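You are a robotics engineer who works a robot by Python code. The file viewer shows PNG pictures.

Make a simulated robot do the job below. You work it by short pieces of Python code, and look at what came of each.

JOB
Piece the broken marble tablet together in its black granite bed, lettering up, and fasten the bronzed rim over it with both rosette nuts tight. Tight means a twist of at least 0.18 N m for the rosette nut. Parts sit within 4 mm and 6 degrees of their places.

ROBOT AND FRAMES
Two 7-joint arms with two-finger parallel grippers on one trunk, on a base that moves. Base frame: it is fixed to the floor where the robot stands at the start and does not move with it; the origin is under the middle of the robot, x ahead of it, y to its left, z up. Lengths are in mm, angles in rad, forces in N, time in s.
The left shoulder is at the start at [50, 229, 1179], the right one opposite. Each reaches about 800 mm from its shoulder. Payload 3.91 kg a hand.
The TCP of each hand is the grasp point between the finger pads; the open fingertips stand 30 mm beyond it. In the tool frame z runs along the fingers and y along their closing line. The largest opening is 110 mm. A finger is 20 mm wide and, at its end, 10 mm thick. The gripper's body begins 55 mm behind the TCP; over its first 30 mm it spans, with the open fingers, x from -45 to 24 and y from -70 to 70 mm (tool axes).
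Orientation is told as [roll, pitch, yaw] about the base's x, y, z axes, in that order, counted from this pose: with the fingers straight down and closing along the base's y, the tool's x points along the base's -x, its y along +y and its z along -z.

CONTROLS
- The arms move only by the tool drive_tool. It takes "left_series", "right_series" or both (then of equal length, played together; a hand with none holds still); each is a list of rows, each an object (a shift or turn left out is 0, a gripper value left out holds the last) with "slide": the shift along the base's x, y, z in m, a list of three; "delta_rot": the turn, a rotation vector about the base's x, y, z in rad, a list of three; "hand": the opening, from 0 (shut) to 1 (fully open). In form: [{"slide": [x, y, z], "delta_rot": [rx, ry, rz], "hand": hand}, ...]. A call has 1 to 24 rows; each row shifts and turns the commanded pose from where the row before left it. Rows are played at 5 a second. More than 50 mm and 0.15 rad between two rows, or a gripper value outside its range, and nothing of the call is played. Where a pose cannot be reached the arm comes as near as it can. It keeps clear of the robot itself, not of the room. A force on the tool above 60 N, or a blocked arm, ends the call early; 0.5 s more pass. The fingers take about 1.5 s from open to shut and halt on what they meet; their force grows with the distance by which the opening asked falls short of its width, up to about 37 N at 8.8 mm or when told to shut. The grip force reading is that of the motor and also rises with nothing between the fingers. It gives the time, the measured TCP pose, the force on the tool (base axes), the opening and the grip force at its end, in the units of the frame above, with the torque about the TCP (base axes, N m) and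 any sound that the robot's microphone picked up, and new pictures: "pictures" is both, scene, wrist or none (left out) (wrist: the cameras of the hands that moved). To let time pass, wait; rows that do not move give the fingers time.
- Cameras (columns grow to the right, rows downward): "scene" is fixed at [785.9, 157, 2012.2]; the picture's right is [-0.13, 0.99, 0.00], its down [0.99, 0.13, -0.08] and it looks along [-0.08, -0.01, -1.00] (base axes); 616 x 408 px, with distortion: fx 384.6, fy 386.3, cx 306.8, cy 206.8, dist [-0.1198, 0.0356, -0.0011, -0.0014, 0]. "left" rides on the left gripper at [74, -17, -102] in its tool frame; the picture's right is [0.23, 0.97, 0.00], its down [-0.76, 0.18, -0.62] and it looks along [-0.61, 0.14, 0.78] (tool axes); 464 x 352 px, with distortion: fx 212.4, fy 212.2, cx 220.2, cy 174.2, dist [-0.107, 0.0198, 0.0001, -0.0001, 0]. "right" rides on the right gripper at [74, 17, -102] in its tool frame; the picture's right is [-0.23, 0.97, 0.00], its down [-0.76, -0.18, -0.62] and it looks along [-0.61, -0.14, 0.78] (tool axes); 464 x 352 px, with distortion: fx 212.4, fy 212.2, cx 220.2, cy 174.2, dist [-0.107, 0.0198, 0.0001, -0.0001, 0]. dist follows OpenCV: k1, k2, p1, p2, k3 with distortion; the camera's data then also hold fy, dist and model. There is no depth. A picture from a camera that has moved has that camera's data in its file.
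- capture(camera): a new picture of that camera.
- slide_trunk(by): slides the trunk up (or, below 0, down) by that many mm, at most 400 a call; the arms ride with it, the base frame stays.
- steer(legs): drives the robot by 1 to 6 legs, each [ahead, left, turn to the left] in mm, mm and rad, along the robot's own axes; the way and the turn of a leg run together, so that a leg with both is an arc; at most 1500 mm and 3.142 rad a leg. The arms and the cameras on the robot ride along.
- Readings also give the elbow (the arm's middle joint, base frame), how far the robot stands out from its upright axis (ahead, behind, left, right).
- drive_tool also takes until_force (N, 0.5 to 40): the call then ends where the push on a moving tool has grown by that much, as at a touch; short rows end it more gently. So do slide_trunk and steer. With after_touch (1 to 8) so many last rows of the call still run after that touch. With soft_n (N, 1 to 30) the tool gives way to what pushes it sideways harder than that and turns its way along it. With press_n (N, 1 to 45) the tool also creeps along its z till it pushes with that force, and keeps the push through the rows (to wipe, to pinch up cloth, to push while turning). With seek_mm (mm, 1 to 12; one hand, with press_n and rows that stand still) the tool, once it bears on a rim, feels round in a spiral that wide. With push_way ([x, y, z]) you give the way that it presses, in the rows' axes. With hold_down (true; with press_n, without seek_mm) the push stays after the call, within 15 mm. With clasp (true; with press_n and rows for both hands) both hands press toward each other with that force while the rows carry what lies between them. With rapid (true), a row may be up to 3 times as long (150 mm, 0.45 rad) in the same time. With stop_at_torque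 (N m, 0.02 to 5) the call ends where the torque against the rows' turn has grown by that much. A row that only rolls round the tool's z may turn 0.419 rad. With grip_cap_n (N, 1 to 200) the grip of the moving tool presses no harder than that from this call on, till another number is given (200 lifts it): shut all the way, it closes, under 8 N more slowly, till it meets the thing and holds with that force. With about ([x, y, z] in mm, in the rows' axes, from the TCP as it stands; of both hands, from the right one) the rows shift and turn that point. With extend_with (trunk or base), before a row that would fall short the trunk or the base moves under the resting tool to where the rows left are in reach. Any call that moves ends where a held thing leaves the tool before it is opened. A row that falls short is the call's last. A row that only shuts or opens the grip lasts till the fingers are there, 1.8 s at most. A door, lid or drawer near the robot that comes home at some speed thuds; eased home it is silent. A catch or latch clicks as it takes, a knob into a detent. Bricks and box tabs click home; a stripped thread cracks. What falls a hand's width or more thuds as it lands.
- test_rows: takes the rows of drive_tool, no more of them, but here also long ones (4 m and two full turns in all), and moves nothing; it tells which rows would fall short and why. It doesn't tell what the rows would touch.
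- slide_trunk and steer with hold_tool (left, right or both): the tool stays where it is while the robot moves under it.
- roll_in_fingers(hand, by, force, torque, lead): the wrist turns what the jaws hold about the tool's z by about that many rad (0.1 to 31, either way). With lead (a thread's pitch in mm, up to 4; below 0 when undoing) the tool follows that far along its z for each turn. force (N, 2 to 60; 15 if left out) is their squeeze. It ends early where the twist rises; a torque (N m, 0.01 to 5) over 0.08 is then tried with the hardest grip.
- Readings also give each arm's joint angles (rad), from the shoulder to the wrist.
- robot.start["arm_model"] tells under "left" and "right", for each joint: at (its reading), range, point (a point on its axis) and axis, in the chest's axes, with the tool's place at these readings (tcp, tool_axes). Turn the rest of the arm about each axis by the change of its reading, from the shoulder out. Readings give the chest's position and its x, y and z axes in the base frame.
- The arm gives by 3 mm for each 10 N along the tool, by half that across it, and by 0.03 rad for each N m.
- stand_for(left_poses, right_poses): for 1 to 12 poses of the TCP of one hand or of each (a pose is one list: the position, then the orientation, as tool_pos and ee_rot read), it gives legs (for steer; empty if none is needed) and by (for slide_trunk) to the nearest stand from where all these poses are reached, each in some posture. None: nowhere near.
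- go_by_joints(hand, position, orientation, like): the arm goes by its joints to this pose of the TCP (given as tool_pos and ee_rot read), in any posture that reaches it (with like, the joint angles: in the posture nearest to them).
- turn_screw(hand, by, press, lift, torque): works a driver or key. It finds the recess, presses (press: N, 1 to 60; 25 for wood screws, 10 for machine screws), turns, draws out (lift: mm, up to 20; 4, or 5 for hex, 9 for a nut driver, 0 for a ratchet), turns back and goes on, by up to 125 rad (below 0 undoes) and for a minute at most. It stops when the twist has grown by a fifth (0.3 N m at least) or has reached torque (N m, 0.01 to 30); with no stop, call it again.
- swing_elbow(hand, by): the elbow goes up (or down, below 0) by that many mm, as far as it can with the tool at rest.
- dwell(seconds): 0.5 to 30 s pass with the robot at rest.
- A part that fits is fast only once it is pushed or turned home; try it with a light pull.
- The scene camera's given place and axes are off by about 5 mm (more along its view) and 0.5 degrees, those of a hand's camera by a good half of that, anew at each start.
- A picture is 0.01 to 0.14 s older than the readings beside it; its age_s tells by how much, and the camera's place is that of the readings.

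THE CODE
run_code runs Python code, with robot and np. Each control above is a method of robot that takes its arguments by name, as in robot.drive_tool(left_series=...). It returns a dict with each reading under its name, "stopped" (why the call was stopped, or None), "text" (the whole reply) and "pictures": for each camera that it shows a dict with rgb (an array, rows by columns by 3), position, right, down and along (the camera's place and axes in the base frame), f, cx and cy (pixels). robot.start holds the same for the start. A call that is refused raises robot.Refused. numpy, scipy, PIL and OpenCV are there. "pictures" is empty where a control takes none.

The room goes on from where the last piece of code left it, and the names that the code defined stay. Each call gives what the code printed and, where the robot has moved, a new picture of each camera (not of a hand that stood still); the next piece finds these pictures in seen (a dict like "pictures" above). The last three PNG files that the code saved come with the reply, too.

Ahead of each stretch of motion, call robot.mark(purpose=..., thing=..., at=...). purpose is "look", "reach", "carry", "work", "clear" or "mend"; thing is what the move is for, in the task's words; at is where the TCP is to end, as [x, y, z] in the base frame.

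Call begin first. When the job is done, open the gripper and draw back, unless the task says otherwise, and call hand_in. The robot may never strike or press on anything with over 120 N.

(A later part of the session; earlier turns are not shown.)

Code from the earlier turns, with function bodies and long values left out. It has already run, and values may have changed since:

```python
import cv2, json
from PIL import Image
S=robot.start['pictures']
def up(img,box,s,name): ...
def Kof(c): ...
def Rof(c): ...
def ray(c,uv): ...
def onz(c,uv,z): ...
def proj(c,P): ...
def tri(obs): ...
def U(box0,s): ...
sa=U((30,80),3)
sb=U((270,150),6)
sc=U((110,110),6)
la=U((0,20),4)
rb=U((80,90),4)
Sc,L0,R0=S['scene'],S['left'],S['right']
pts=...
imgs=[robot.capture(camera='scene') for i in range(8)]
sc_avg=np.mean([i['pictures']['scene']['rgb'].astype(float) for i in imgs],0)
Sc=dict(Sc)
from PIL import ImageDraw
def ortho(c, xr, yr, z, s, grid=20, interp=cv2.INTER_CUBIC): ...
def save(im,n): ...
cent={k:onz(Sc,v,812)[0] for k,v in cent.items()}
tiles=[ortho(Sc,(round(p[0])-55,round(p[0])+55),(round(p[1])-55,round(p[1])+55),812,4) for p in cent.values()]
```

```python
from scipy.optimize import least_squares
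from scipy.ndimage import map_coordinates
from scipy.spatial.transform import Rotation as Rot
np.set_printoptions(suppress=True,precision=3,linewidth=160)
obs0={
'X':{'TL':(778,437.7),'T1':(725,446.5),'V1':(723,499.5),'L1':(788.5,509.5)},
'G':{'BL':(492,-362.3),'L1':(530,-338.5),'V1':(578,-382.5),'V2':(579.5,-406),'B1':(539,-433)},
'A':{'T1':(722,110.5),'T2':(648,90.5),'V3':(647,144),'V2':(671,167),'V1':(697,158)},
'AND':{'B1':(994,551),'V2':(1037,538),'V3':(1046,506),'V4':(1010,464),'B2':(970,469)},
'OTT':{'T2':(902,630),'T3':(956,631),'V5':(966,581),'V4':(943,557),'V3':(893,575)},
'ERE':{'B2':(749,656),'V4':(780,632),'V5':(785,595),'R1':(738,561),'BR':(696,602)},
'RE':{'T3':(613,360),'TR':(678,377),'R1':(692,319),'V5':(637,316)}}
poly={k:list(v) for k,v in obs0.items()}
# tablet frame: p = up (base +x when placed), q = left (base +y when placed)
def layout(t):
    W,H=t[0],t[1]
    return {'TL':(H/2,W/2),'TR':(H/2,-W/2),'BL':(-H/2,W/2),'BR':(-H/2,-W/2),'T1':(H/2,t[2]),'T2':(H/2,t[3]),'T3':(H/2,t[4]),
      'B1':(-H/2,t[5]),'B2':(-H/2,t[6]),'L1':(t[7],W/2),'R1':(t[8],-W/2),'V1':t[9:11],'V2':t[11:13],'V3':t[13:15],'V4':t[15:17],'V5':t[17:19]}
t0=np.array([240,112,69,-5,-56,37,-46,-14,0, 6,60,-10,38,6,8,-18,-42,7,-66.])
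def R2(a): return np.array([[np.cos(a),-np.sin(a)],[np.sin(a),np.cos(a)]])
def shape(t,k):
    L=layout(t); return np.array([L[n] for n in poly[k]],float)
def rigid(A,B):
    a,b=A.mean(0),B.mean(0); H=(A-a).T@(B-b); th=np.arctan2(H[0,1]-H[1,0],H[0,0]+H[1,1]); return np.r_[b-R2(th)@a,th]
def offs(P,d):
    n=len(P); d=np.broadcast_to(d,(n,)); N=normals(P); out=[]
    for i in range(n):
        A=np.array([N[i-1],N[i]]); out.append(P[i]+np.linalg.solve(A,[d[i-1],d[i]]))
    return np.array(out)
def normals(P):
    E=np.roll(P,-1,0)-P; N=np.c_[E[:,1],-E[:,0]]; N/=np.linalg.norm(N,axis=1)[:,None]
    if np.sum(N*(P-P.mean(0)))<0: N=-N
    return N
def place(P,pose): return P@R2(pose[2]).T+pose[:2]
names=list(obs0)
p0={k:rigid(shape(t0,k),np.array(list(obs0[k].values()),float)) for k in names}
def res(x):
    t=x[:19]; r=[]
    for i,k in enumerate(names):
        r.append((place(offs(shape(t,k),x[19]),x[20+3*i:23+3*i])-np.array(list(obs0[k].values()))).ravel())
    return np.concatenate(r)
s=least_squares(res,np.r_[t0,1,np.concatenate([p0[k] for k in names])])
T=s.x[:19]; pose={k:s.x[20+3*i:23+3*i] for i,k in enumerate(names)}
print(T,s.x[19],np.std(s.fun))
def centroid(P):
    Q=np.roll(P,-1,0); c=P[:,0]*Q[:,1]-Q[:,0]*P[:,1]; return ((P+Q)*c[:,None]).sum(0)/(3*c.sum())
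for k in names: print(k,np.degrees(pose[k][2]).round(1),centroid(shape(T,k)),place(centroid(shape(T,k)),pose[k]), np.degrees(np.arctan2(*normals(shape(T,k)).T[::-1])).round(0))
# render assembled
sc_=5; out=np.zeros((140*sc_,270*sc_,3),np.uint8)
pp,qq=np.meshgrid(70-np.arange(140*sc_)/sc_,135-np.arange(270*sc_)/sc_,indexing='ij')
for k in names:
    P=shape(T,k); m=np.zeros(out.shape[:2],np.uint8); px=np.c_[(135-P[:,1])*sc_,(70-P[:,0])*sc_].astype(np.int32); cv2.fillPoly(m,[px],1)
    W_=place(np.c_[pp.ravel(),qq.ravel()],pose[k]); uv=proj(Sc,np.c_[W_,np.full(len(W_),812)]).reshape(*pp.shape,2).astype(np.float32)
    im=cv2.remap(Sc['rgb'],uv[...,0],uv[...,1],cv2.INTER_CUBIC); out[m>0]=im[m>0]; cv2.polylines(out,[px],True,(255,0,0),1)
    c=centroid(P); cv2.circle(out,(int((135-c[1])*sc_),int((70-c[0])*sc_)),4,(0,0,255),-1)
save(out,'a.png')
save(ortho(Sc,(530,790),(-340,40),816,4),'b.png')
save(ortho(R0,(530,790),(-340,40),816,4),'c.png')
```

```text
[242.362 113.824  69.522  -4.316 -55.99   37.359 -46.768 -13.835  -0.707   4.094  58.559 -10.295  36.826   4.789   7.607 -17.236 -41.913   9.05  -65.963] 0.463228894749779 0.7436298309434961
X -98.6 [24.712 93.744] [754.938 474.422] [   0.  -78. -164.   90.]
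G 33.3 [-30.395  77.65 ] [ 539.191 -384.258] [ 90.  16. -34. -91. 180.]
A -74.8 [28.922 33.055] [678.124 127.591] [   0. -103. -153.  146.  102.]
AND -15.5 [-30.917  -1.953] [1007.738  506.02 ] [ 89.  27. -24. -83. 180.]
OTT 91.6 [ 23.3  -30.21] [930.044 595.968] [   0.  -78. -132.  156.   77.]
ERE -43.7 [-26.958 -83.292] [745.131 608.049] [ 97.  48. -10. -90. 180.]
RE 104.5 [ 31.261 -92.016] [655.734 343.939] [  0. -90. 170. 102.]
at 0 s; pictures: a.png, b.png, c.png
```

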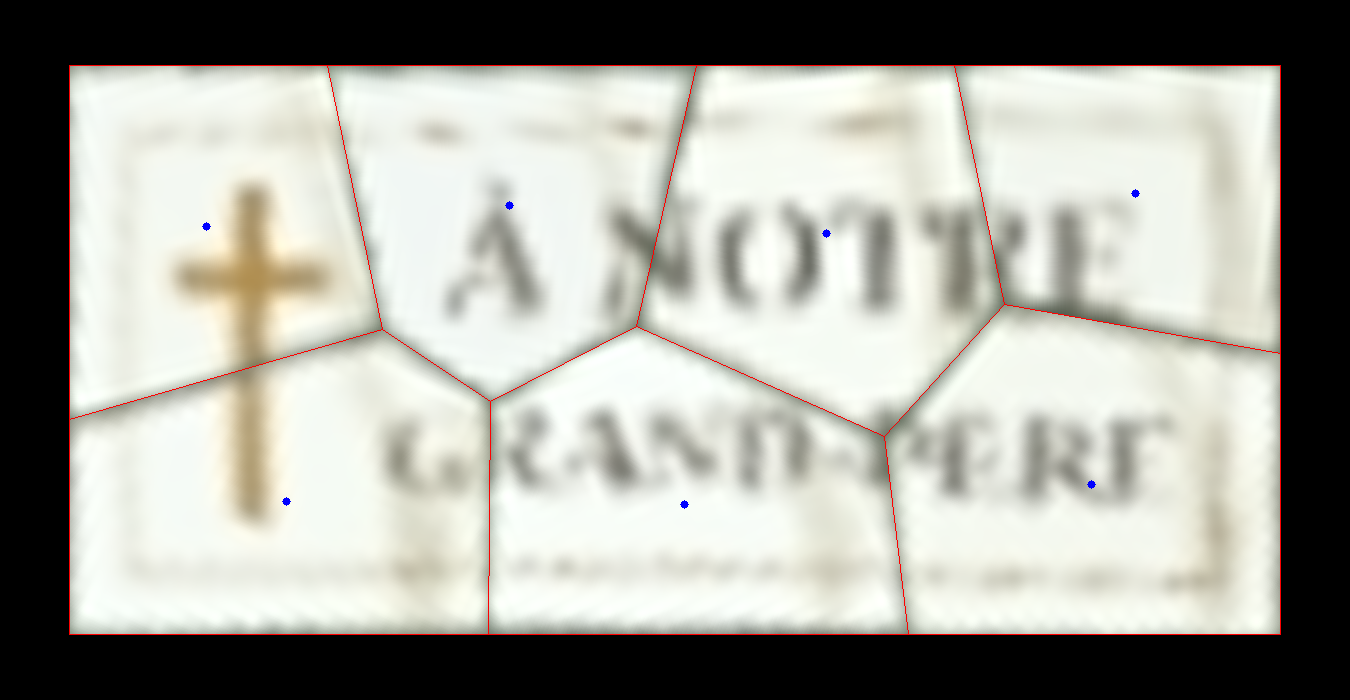

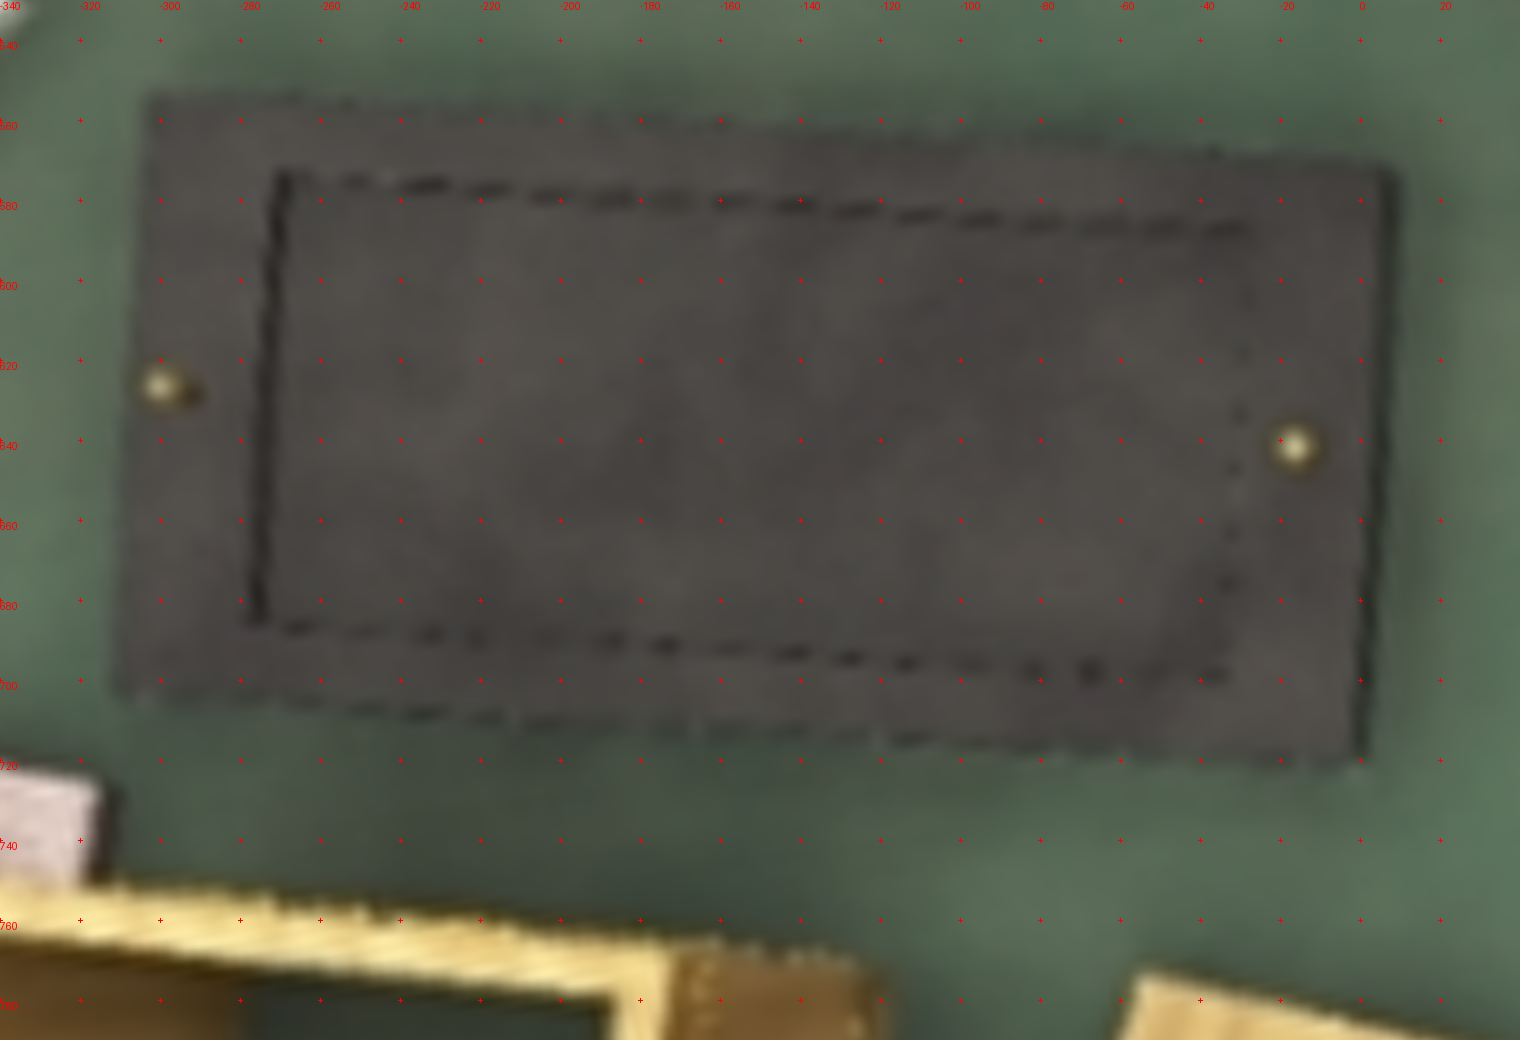

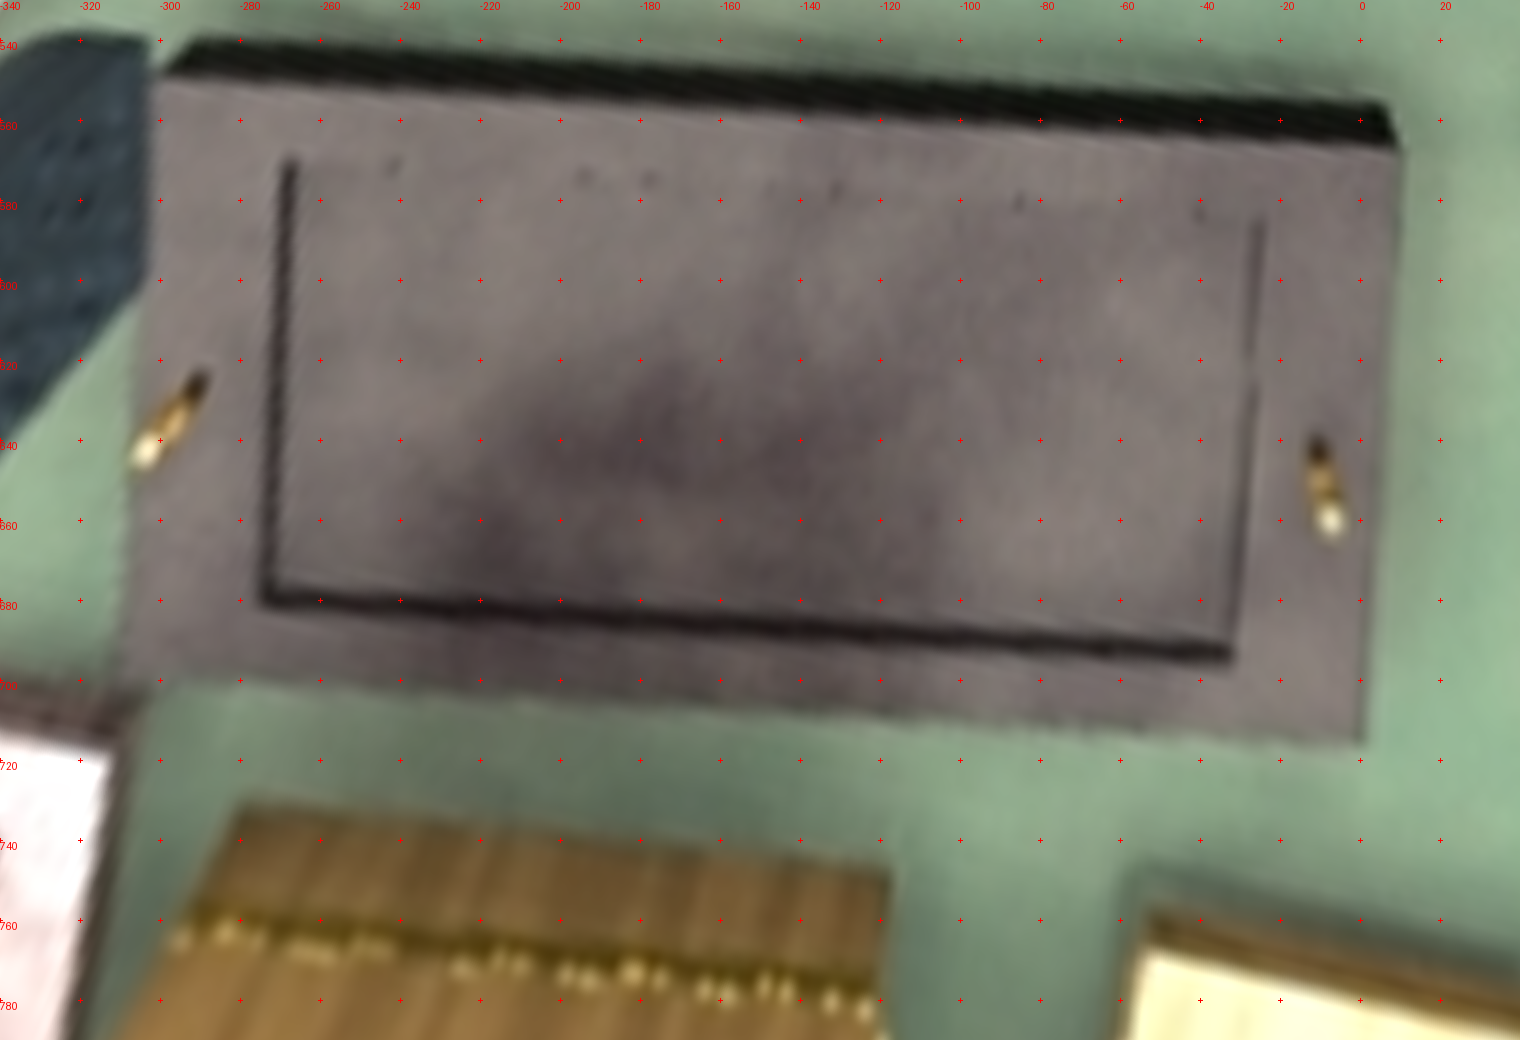

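```python
AM=robot.start['arm_model']
def fk(h,q):
    m=AM[h]; R=np.eye(3); t=np.zeros(3); pts=[]
    for i in range(7):
        a=np.array(m['axis'][i]); a/=np.linalg.norm(a); p=np.array(m['point'][i])
        pts.append(R@p+t)
        Ri=Rot.from_rotvec(a*(q[i]-m['at'][i])).as_matrix()
        t=t+R@(p-Ri@p); R=R@Ri
    return R@np.array(m['tcp'])+t, R@np.array(m['tool_axes']).T, np.array(pts)
D0=np.diag([-1.,1,-1])
def Rtool(rpy): return Rot.from_euler('xyz',rpy).as_matrix()@D0
print('toes',onz(Sc,[(272,106),(319,111)],30), 'knees',onz(Sc,[(257,60),(325,65)],420))
bed=np.array([633.,-151.5,np.radians(-3.1)])
rad=np.radians
# grip: centre in tablet frame, tool yaw in tablet frame (deg)
grip={'X':((25,91.5),90+8),'RE':((30,-91),90-5),'A':((22,36),90),'OTT':((19,-38),90),'ERE':((-28,-81),3),'AND':((-25,4),90),'G':((-31,78),0)}
LP=[]
for k,(c,a) in grip.items():
    pk=place(np.array(c,float),pose[k]); pl=place(np.array(c,float),bed)
    print(k,pk,(a+np.degrees(pose[k][2])).round(),pl,a-3)
    if k in('RE','OTT','ERE','AND'):
        LP+= [[*pk,838,0,0,rad(a)+pose[k][2]],[*pl,850,0,0,rad(a)+bed[2]]]
LP+=[[957,154,838,0,0,1.57],[990,394,838,0,0,1.57],[626,-291,875,0,0,0.5],[678,128,838,0,0,.3]]
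LP=[[float(v) for v in p] for p in LP]
r=robot.stand_for(left_poses=LP); print(r['text'])
r=robot.stand_for(left_poses=LP[2:11]); print(r['text'])
save(cv2.resize(R0['rgb'][120:352,0:200],None,fx=4,fy=4,interpolation=cv2.INTER_CUBIC),'a.png')
save(cv2.resize(Sc['rgb'][0:170,60:520],None,fx=3.5,fy=3.5,interpolation=cv2.INTER_CUBIC),'b.png')
```

```text
toes [[ 119.712 -116.483   30.   ]
 [ 114.953  135.148   30.   ]] knees [[  52.322 -157.34   420.   ]
 [  37.732  139.703  420.   ]]
X [752.676 474.471] -1.0 [662.912 -61.486] 95
RE [655.065 342.465] 189.0 [ 658.035 -243.989] 82
A [679.158 135.042] 15.0 [ 656.915 -116.742] 87
OTT [937.951 591.888] 182.0 [ 649.917 -190.472] 87
ERE [745.96  610.427] -41.0 [ 600.661 -230.867] 0
AND [1015.03   510.176] 75.0 [ 608.253 -146.154] 87
G [ 538.493 -384.297] 33.0 [606.264 -71.938] -3
legs: None
by: None
legs: [[300.0, 150.0, 0.0], [0.0, 0.0, -1.047]]
by: -100.0
at 0 s; pictures: scene, a.png, b.png
```

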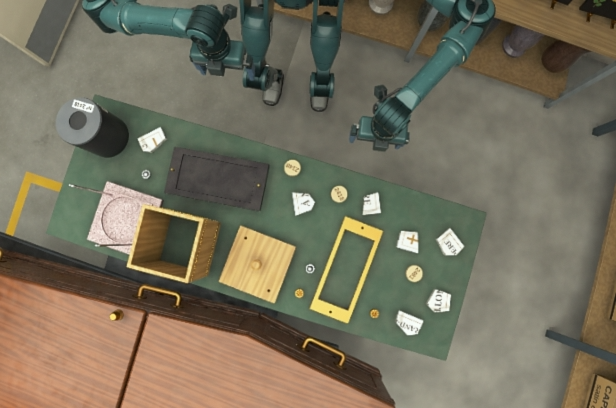

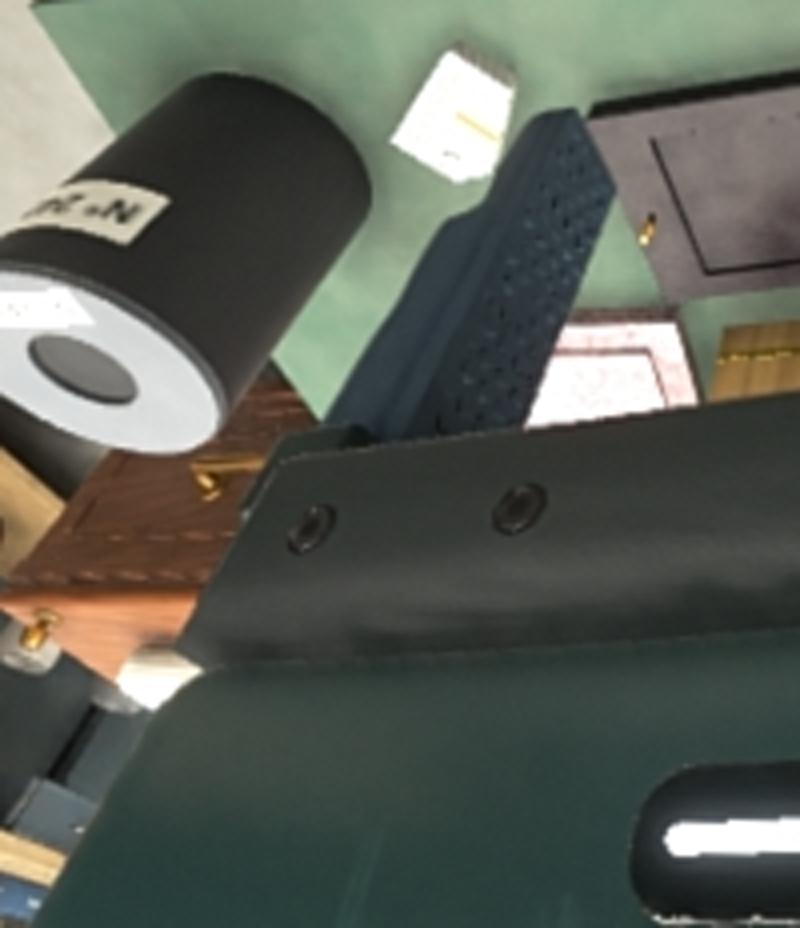

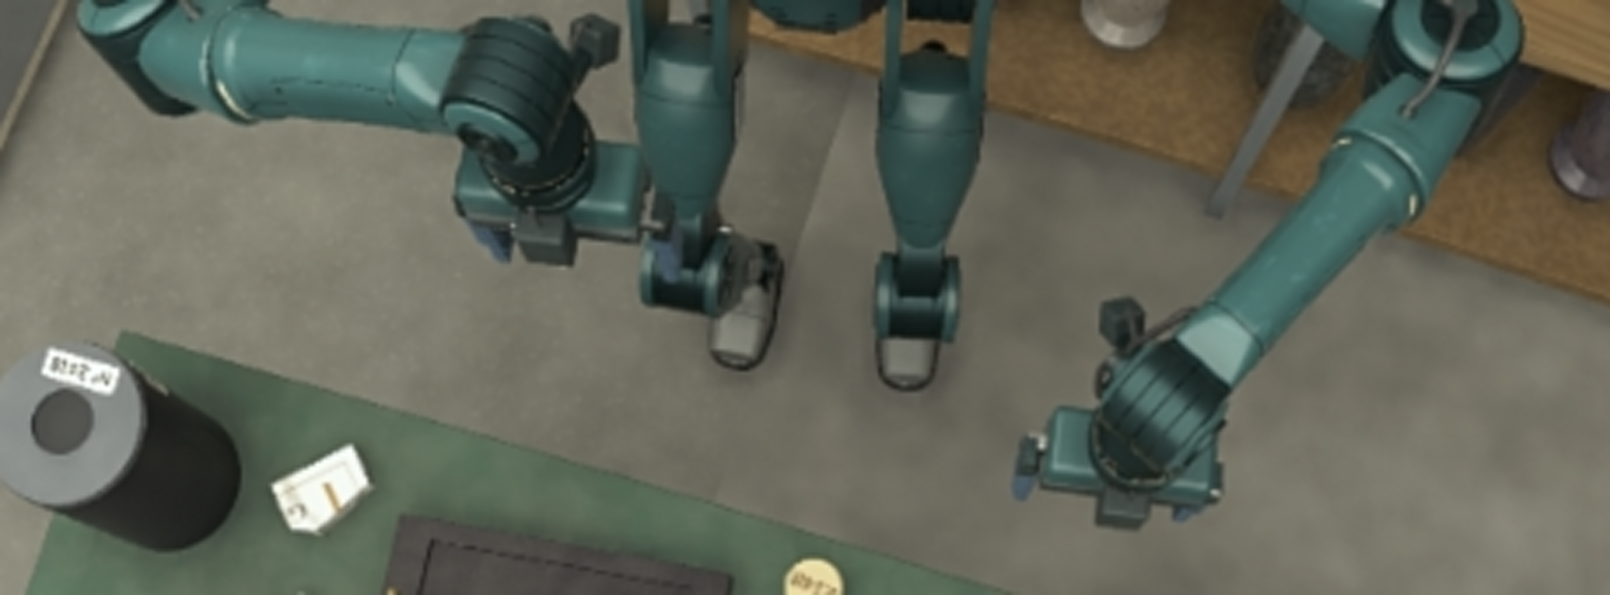

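```python
VIEWS=[]
def addview(c,cam,tag,r=None):
    v=dict(c); v['cam']=cam; v['tag']=tag
    if r is not None and cam!='scene':
        v['tcp']=np.array(r[cam+'_tool_pos'],float); v['rpy']=np.array(r[cam+'_ee_rot'],float); v['open']=r[cam+'_grip_width']
    VIEWS.append(v); return len(VIEWS)-1
addview(Sc,'scene','start'); addview(L0,'left','start',robot.start); addview(R0,'right','start',robot.start)
robot.mark(purpose='reach',thing='marble tablet shards (step up to the table)',at=[792,152,1044])
ST=robot.steer(legs=[[238,-20,-0.2]]); print(ST['text'])
```

```text
t: 2.1
left_tool_pos: [795.4, 149.5, 1043.6]
left_ee_rot: [0.0, 0.001, -0.205]
left_contact_force: [0.3, 0.1, 0.0]
left_ft_torque: [0.01, 0.01, 0.01]
left_grip_width: 110.1
left_grasp_force: 0.1
left_joint angles: [1.824, 0.902, -1.766, 1.534, -1.415, 1.581, -2.524]
left_elbow: [573.3, 356.8, 1230.3]
right_tool_pos: [618.7, -210.1, 1132.8]
right_ee_rot: [-0.001, -0.001, -0.203]
right_contact_force: [0.5, 0.5, -0.9]
right_ft_torque: [0.01, 0.01, 0.0]
right_grip_width: 110.2
right_grasp_force: 0.0
right_joint angles: [1.691, 0.487, -1.25, 1.798, -1.372, 1.911, -1.78]
right_elbow: [485.7, -458.9, 1218.2]
trunk travel left (down, up): [-399.0, 104.0]
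robot x, y, heading: [238.2, -42.2, -0.204]
stands out: [556.0, 295.0, 526.0, 422.0]
chest position: [237.8, -43.6, 1179.5]
chest axes: [[0.9791, -0.2032, -0.0004], [0.2032, 0.9791, 0.0001], [0.0003, -0.0002, 1.0]]
at 2 s; pictures: scene, right, left
```

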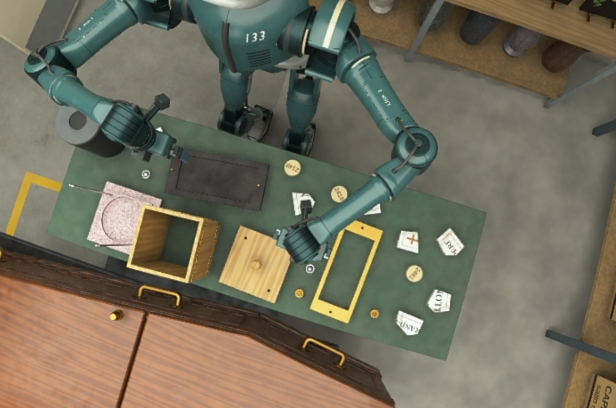

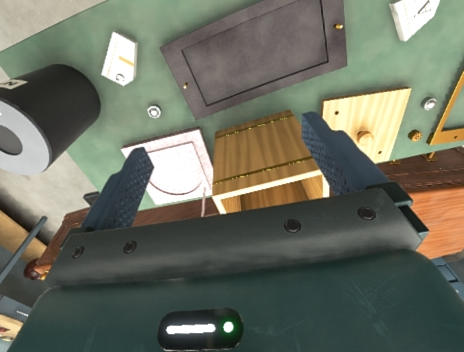

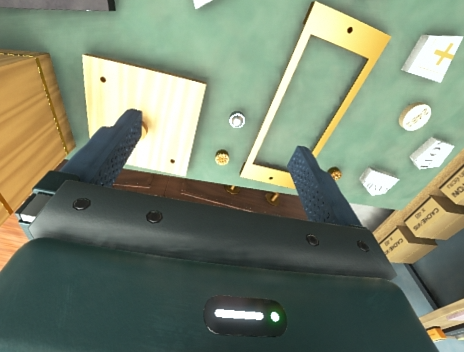

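```python
def snap(cam,tag,n=4):
    ps=[robot.capture(camera=cam)['pictures'][cam] for i in range(n)]
    c=dict(ps[-1]); c['rgb']=np.mean([p['rgb'].astype(float) for p in ps],0).round().astype(np.uint8)
    i=addview(c,cam,tag,ST); return VIEWS[i]
L1=snap('left','s1'); R1=snap('right','s1')
for v in (L0,L1,R0,R1): print(v['position'],v['right'],v['down'],v['along'])
for v in VIEWS[1:]:
    Rt=Rtool(v['rpy']); print(v['cam'],Rt.T@(v['position']-v['tcp']),(Rof(v)@Rt).ravel())
up(R1['rgb'],(0,0,464,230),4,'a.png'); up(L1['rgb'],(0,0,464,230),4,'b.png')
```

```text
[ 434.5  285.4 1147.4] [-0.228  0.974 -0.002] [0.761 0.179 0.624] [ 0.607  0.141 -0.782]
[ 720.   148.1 1146.5] [-0.027  1.     0.001] [0.782 0.02  0.623] [ 0.622  0.018 -0.782]
[ 334.5  -70.9 1236.3] [ 0.228  0.974 -0.002] [ 0.762 -0.177  0.623] [ 0.607 -0.143 -0.782]
[ 550.5 -178.8 1235. ] [0.42  0.907 0.001] [ 0.71  -0.329  0.623] [ 0.565 -0.261 -0.782]
left [  72.854  -17.882 -103.3  ] [ 0.225  0.974  0.002 -0.761  0.177 -0.624 -0.608  0.139  0.782]
right [  72.803   15.6   -102.627] [-0.228  0.974  0.001 -0.761 -0.177 -0.624 -0.607 -0.143  0.781]
left [  73.639  -16.72  -102.826] [ 0.23   0.973 -0.001 -0.761  0.179 -0.623 -0.607  0.144  0.782]
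right [  73.008   16.805 -102.29 ] [-0.229  0.974 -0.001 -0.762 -0.18  -0.622 -0.606 -0.141  0.783]
at 2 s; pictures: a.png, b.png
```

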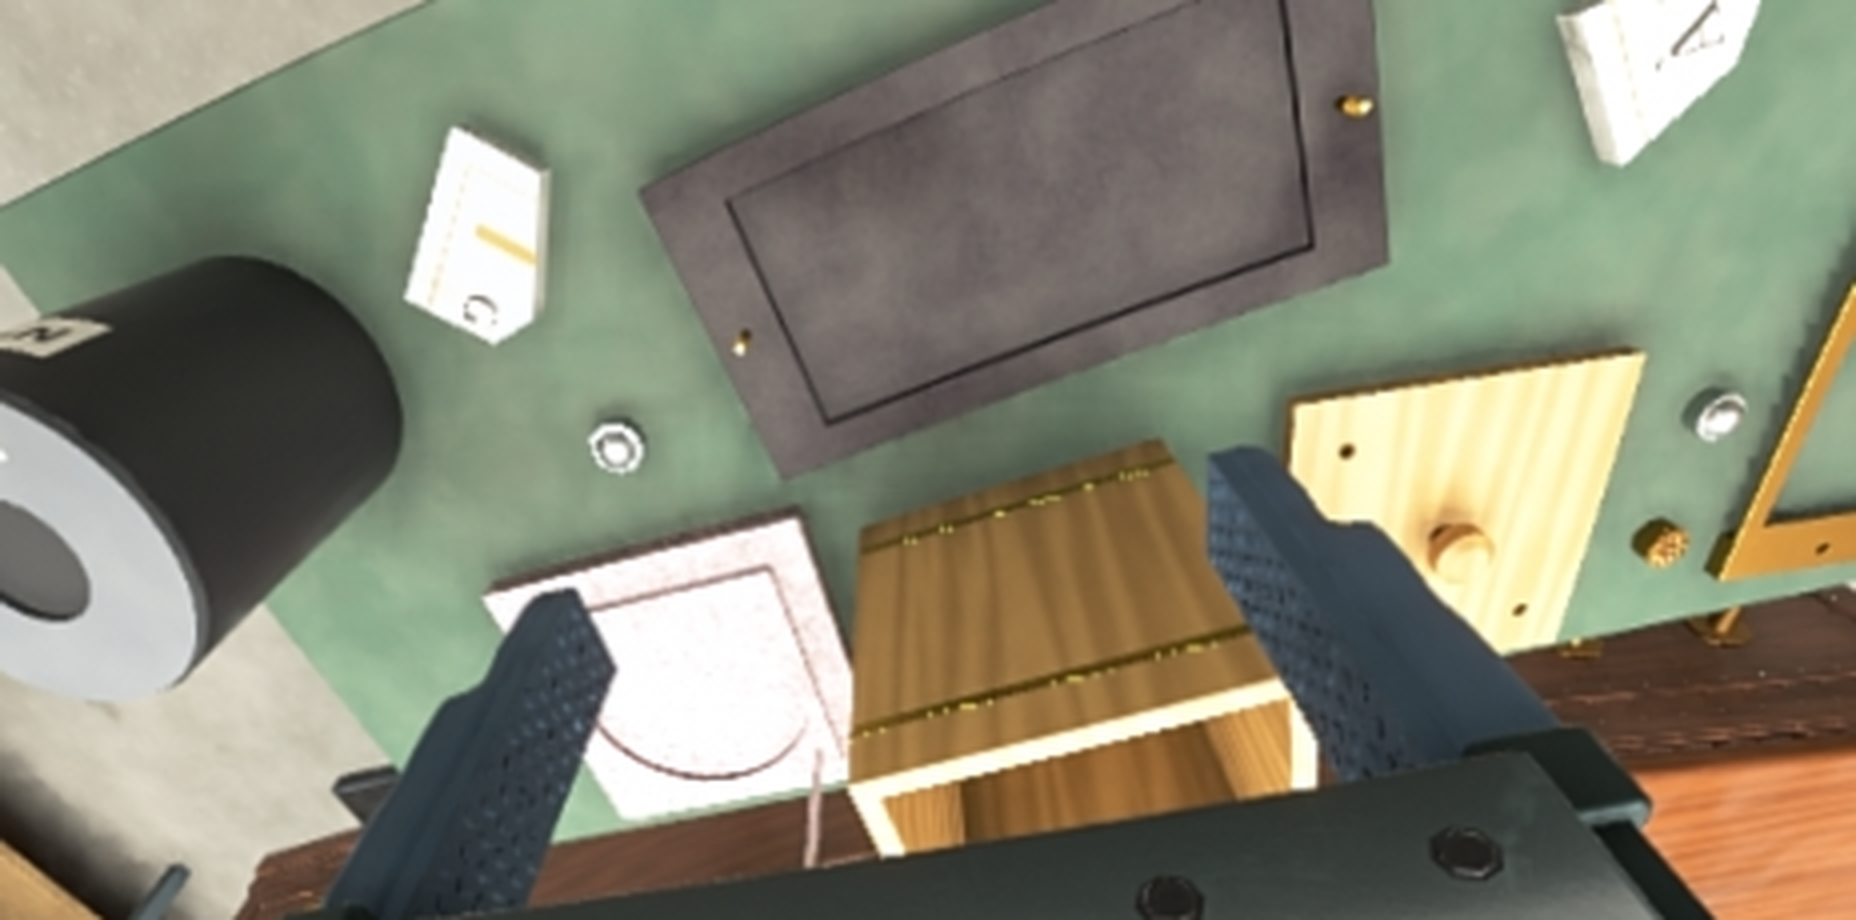

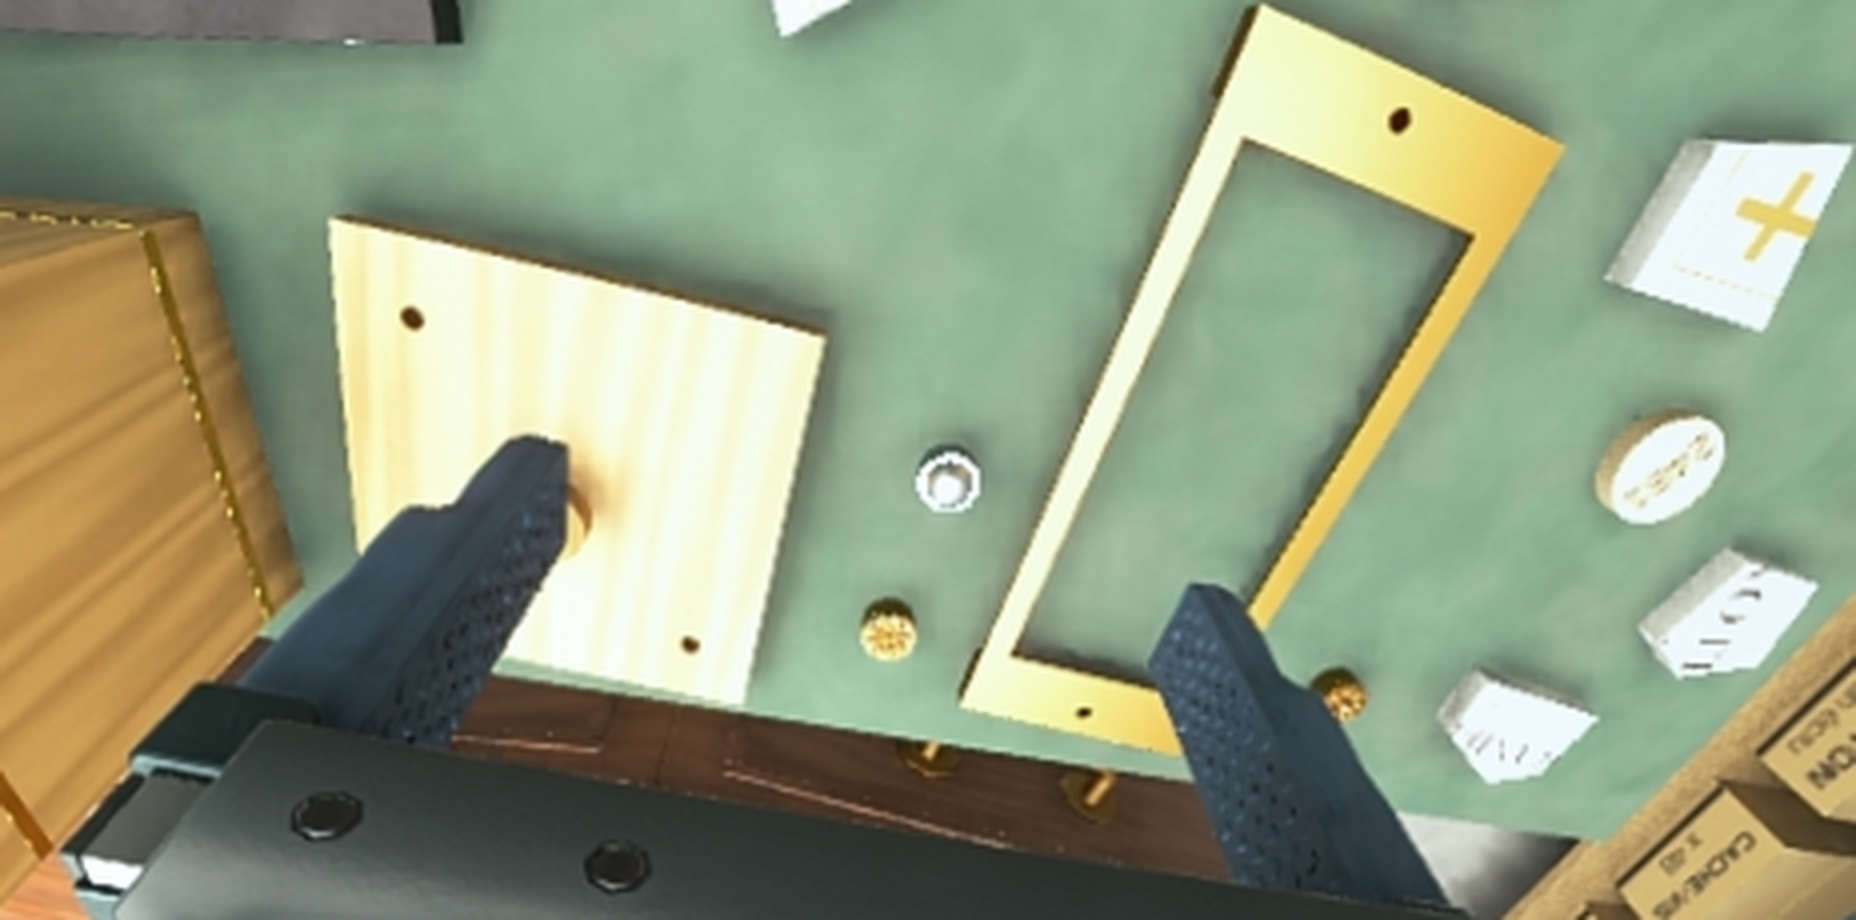

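```python
u4=U((0,0),4)
print('box base',onz(R1,[u4(862,527),u4(1160,438)],800))
print('box top',tri([(R1,u4(848,787)),(Sc,sa(336,376))]))
ub=onz(R1,[u4(235,256),u4(290,268),u4(345,305),u4(385,360),u4(402,415),u4(393,455)],800)
def circ(P):
    A=np.c_[2*P[:,:2],np.ones(len(P))]; s=np.linalg.lstsq(A,(P[:,:2]**2).sum(1),rcond=None)[0]; return s[:2],np.sqrt(s[2]+s[:2]@s[:2])
print('urn',ub,circ(ub))
print('G',onz(R1,[u4(454,128),u4(541,174),u4(535,315),u4(494,344),u4(405,298)],814))
print('X',onz(L1,[u4(1713,142),u4(1853,146),u4(1763,331),u4(1631,287)],814),onz(L1,[u4(1690,140),u4(1606,278)],800))
from scipy.interpolate import PchipInterpolator
def cur(h): return np.array(ST[h+'_tool_pos'],float),np.array(ST[h+'_ee_rot'],float)
def wrap(a): return (a+np.pi)%(2*np.pi)-np.pi
YAW={'left':-0.205,'right':-0.203}
def yaw_now(h):
    YAW[h]+=wrap(ST[h+'_ee_rot'][2]-YAW[h]); return YAW[h]
def prof(n,ramp=2):
    v=np.array([min(1,(i+1)/(ramp+1),(n-i)/(ramp+1)) for i in range(n)]); return np.r_[0,np.cumsum(v)/v.sum()]
def smooth(P,r=45):
    # polyline with rounded corners
    out=[P[0]]
    for i in range(1,len(P)-1):
        a,b=P[i-1]-P[i],P[i+1]-P[i]; la_,lb=np.linalg.norm(a),np.linalg.norm(b)
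        A=P[i]+a*min(r/la_,.5); B=P[i]+b*min(r/lb,.5)
        for s in np.linspace(0,1,9): out.append((1-s)**2*A+2*s*(1-s)*P[i]+s*s*B)
    out.append(P[-1]); return np.array(out)
def plan(h,wps,yaw=None,op=None,n=None,step=42,turn=(0,1),opr=(0,1),rp=(0,0),ramp=2):
    p,rpy=cur(h); y0=yaw_now(h); yaw=y0 if yaw is None else yaw
    P=smooth(np.array([p]+[np.array(w,float) for w in wps])); d=np.r_[0,np.cumsum(np.linalg.norm(np.diff(P,axis=0),axis=1))]+np.arange(len(P))*1e-9
    o0=ST[h+'_grip_width']
    if rp is None: rp=rpy[:2]
    for m in ([n] if n else range(1,60)):
        s=prof(m,ramp); Q=np.array([np.interp(s*d[-1],d,P[:,j]) for j in range(3)]).T
        st=np.clip((s-turn[0])/(turn[1]-turn[0]),0,1)
        Rs=Rot.from_euler('xyz',np.c_[rpy[0]+(rp[0]-rpy[0])*st,rpy[1]+(rp[1]-rpy[1])*st,y0+(yaw-y0)*st])
        dr=(Rs[1:]*Rs[:-1].inv()).as_rotvec(); dp=np.diff(Q,axis=0)
        if n or (np.linalg.norm(dp,axis=1).max()<=step and np.linalg.norm(dr,axis=1).max()<=0.147): break
    rows=[]
    for i in range(m):
        r={'slide':[float(v) for v in dp[i]/1000],'delta_rot':[float(v) for v in dr[i]]}
        if op is not None and s[i+1]>opr[0]: r['hand']=float(np.clip(op/110,0,1))
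        rows.append(r)
    return rows
def show(hs=('left',)):
    print('t',ST['t'],'stopped',ST['stopped'],{k:v for k,v in ST.items() if 'sound' in k or 'hear' in k or 'mean' in k})
    for h in hs: print(h,*[f"{k}={ST[h+'_'+k]}" for k in('tool_pos','ee_rot','contact_force','ft_torque','grip_width','grasp_force','joint angles','elbow')])
    known=set(robot.start.keys())
    ex=[l for l in ST['text'].split('\n') if l.split(':')[0] not in known]
    if ex: print('  >>',ex)
def go(left=None,right=None,**kw):
    global ST
    a={}
    if left is not None: a['left_series']=left
    if right is not None: a['right_series']=right
    ST=robot.drive_tool(**a,**kw); show([h for h,x in(('left',left),('right',right)) if x is not None])
    for h,x in(('left',left),('right',right)):
        if x is not None and ST['stopped'] is None: YAW[h]+=sum(r.get('delta_rot',[0,0,0])[2] for r in x)
        yaw_now(h)
gX=place(np.array([25,91.5]),pose['X']); gG=place(np.array([-33,78.]),pose['G'])
rr=plan('right',[[535,-350,1085],[gG[0]-3,gG[1]+8,985]],rad(-146.7),op=102,turn=(0,.95))
rl=plan('left',[[770,430,985],[gX[0],gX[1],890]],rad(87.4),op=85,n=len(rr))
print(len(rr)); print(robot.test_rows(left_series=rl,right_series=rr)['text'])
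```

```text
box base [[ 747.456 -282.423  800.   ]
 [ 765.594 -114.283  800.   ]]
box top (array([ 757.855, -292.724,  997.499]), [array([-1.85,  1.22]), array([1.34, 0.23])])
urn [[ 477.159 -496.441  800.   ]
 [ 495.224 -475.112  800.   ]
 [ 522.218 -462.591  800.   ]
 [ 553.194 -463.487  800.   ]
 [ 580.011 -476.124  800.   ]
 [ 595.001 -497.099  800.   ]] (array([ 536.263, -527.575]), np.float64(66.6503491624932))
G [[ 489.454 -354.933  814.   ]
 [ 522.447 -331.666  814.   ]
 [ 571.09  -371.722  814.   ]
 [ 572.896 -398.759  814.   ]
 [ 534.986 -424.039  814.   ]]
X [[720.757 447.653 814.   ]
 [718.092 502.221 814.   ]
 [782.578 511.452 814.   ]
 [771.465 442.537 814.   ]] [[720.975 450.629 800.   ]
 [771.312 441.958 800.   ]]
19
every row is in reach
at 2 s; pictures: scene
```

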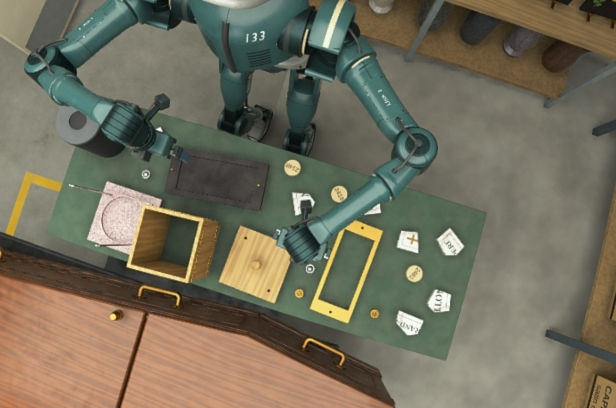

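```python
rr=plan('right',[[535,-350,1085],[530,-375,990]],rad(-146.7),op=102,turn=(0,.95))
rl=plan('left',[[765,440,985],[748.5,476,888]],rad(87.4),op=85,n=len(rr))
robot.mark(purpose='reach',thing='marble shard with the cross (left hand), shard with the G (right hand)',at=[748.5,476,838])
go(left=rl,right=rr)
L2=snap('left','hovX'); R2v=snap('right','hovG')
up(L2['rgb'],(0,0,464,230),4,'a.png'); up(R2v['rgb'],(0,0,464,230),4,'b.png')
```

```text
t 6.4 stopped None {}
left tool_pos=[749.4, 476.4, 888.1] ee_rot=[0.0, -0.001, 1.526] contact_force=[-0.6, -0.2, -0.9] ft_torque=[-0.02, -0.02, 0.02] grip_width=85.2 grasp_force=0.1 joint angles=[1.524, 1.4, -1.864, 1.197, -1.454, 1.253, -1.63] elbow=[463.8, 447.1, 1170.0]
right tool_pos=[530.1, -375.1, 990.6] ee_rot=[-0.002, -0.004, -2.561] contact_force=[-0.8, 0.4, -0.4] ft_torque=[-0.01, 0.02, 0.05] grip_width=101.7 grasp_force=0.1 joint angles=[1.682, 1.197, -1.691, 2.222, -1.546, 1.534, 0.236] elbow=[310.7, -580.1, 1193.2]
  >> ["left joints allow a turn about the tool's z of: [1.222, -4.538]", "right joints allow a turn about the tool's z of: [2.618, -3.142]"]
at 6 s; pictures: scene, right, left, a.png, b.png
```

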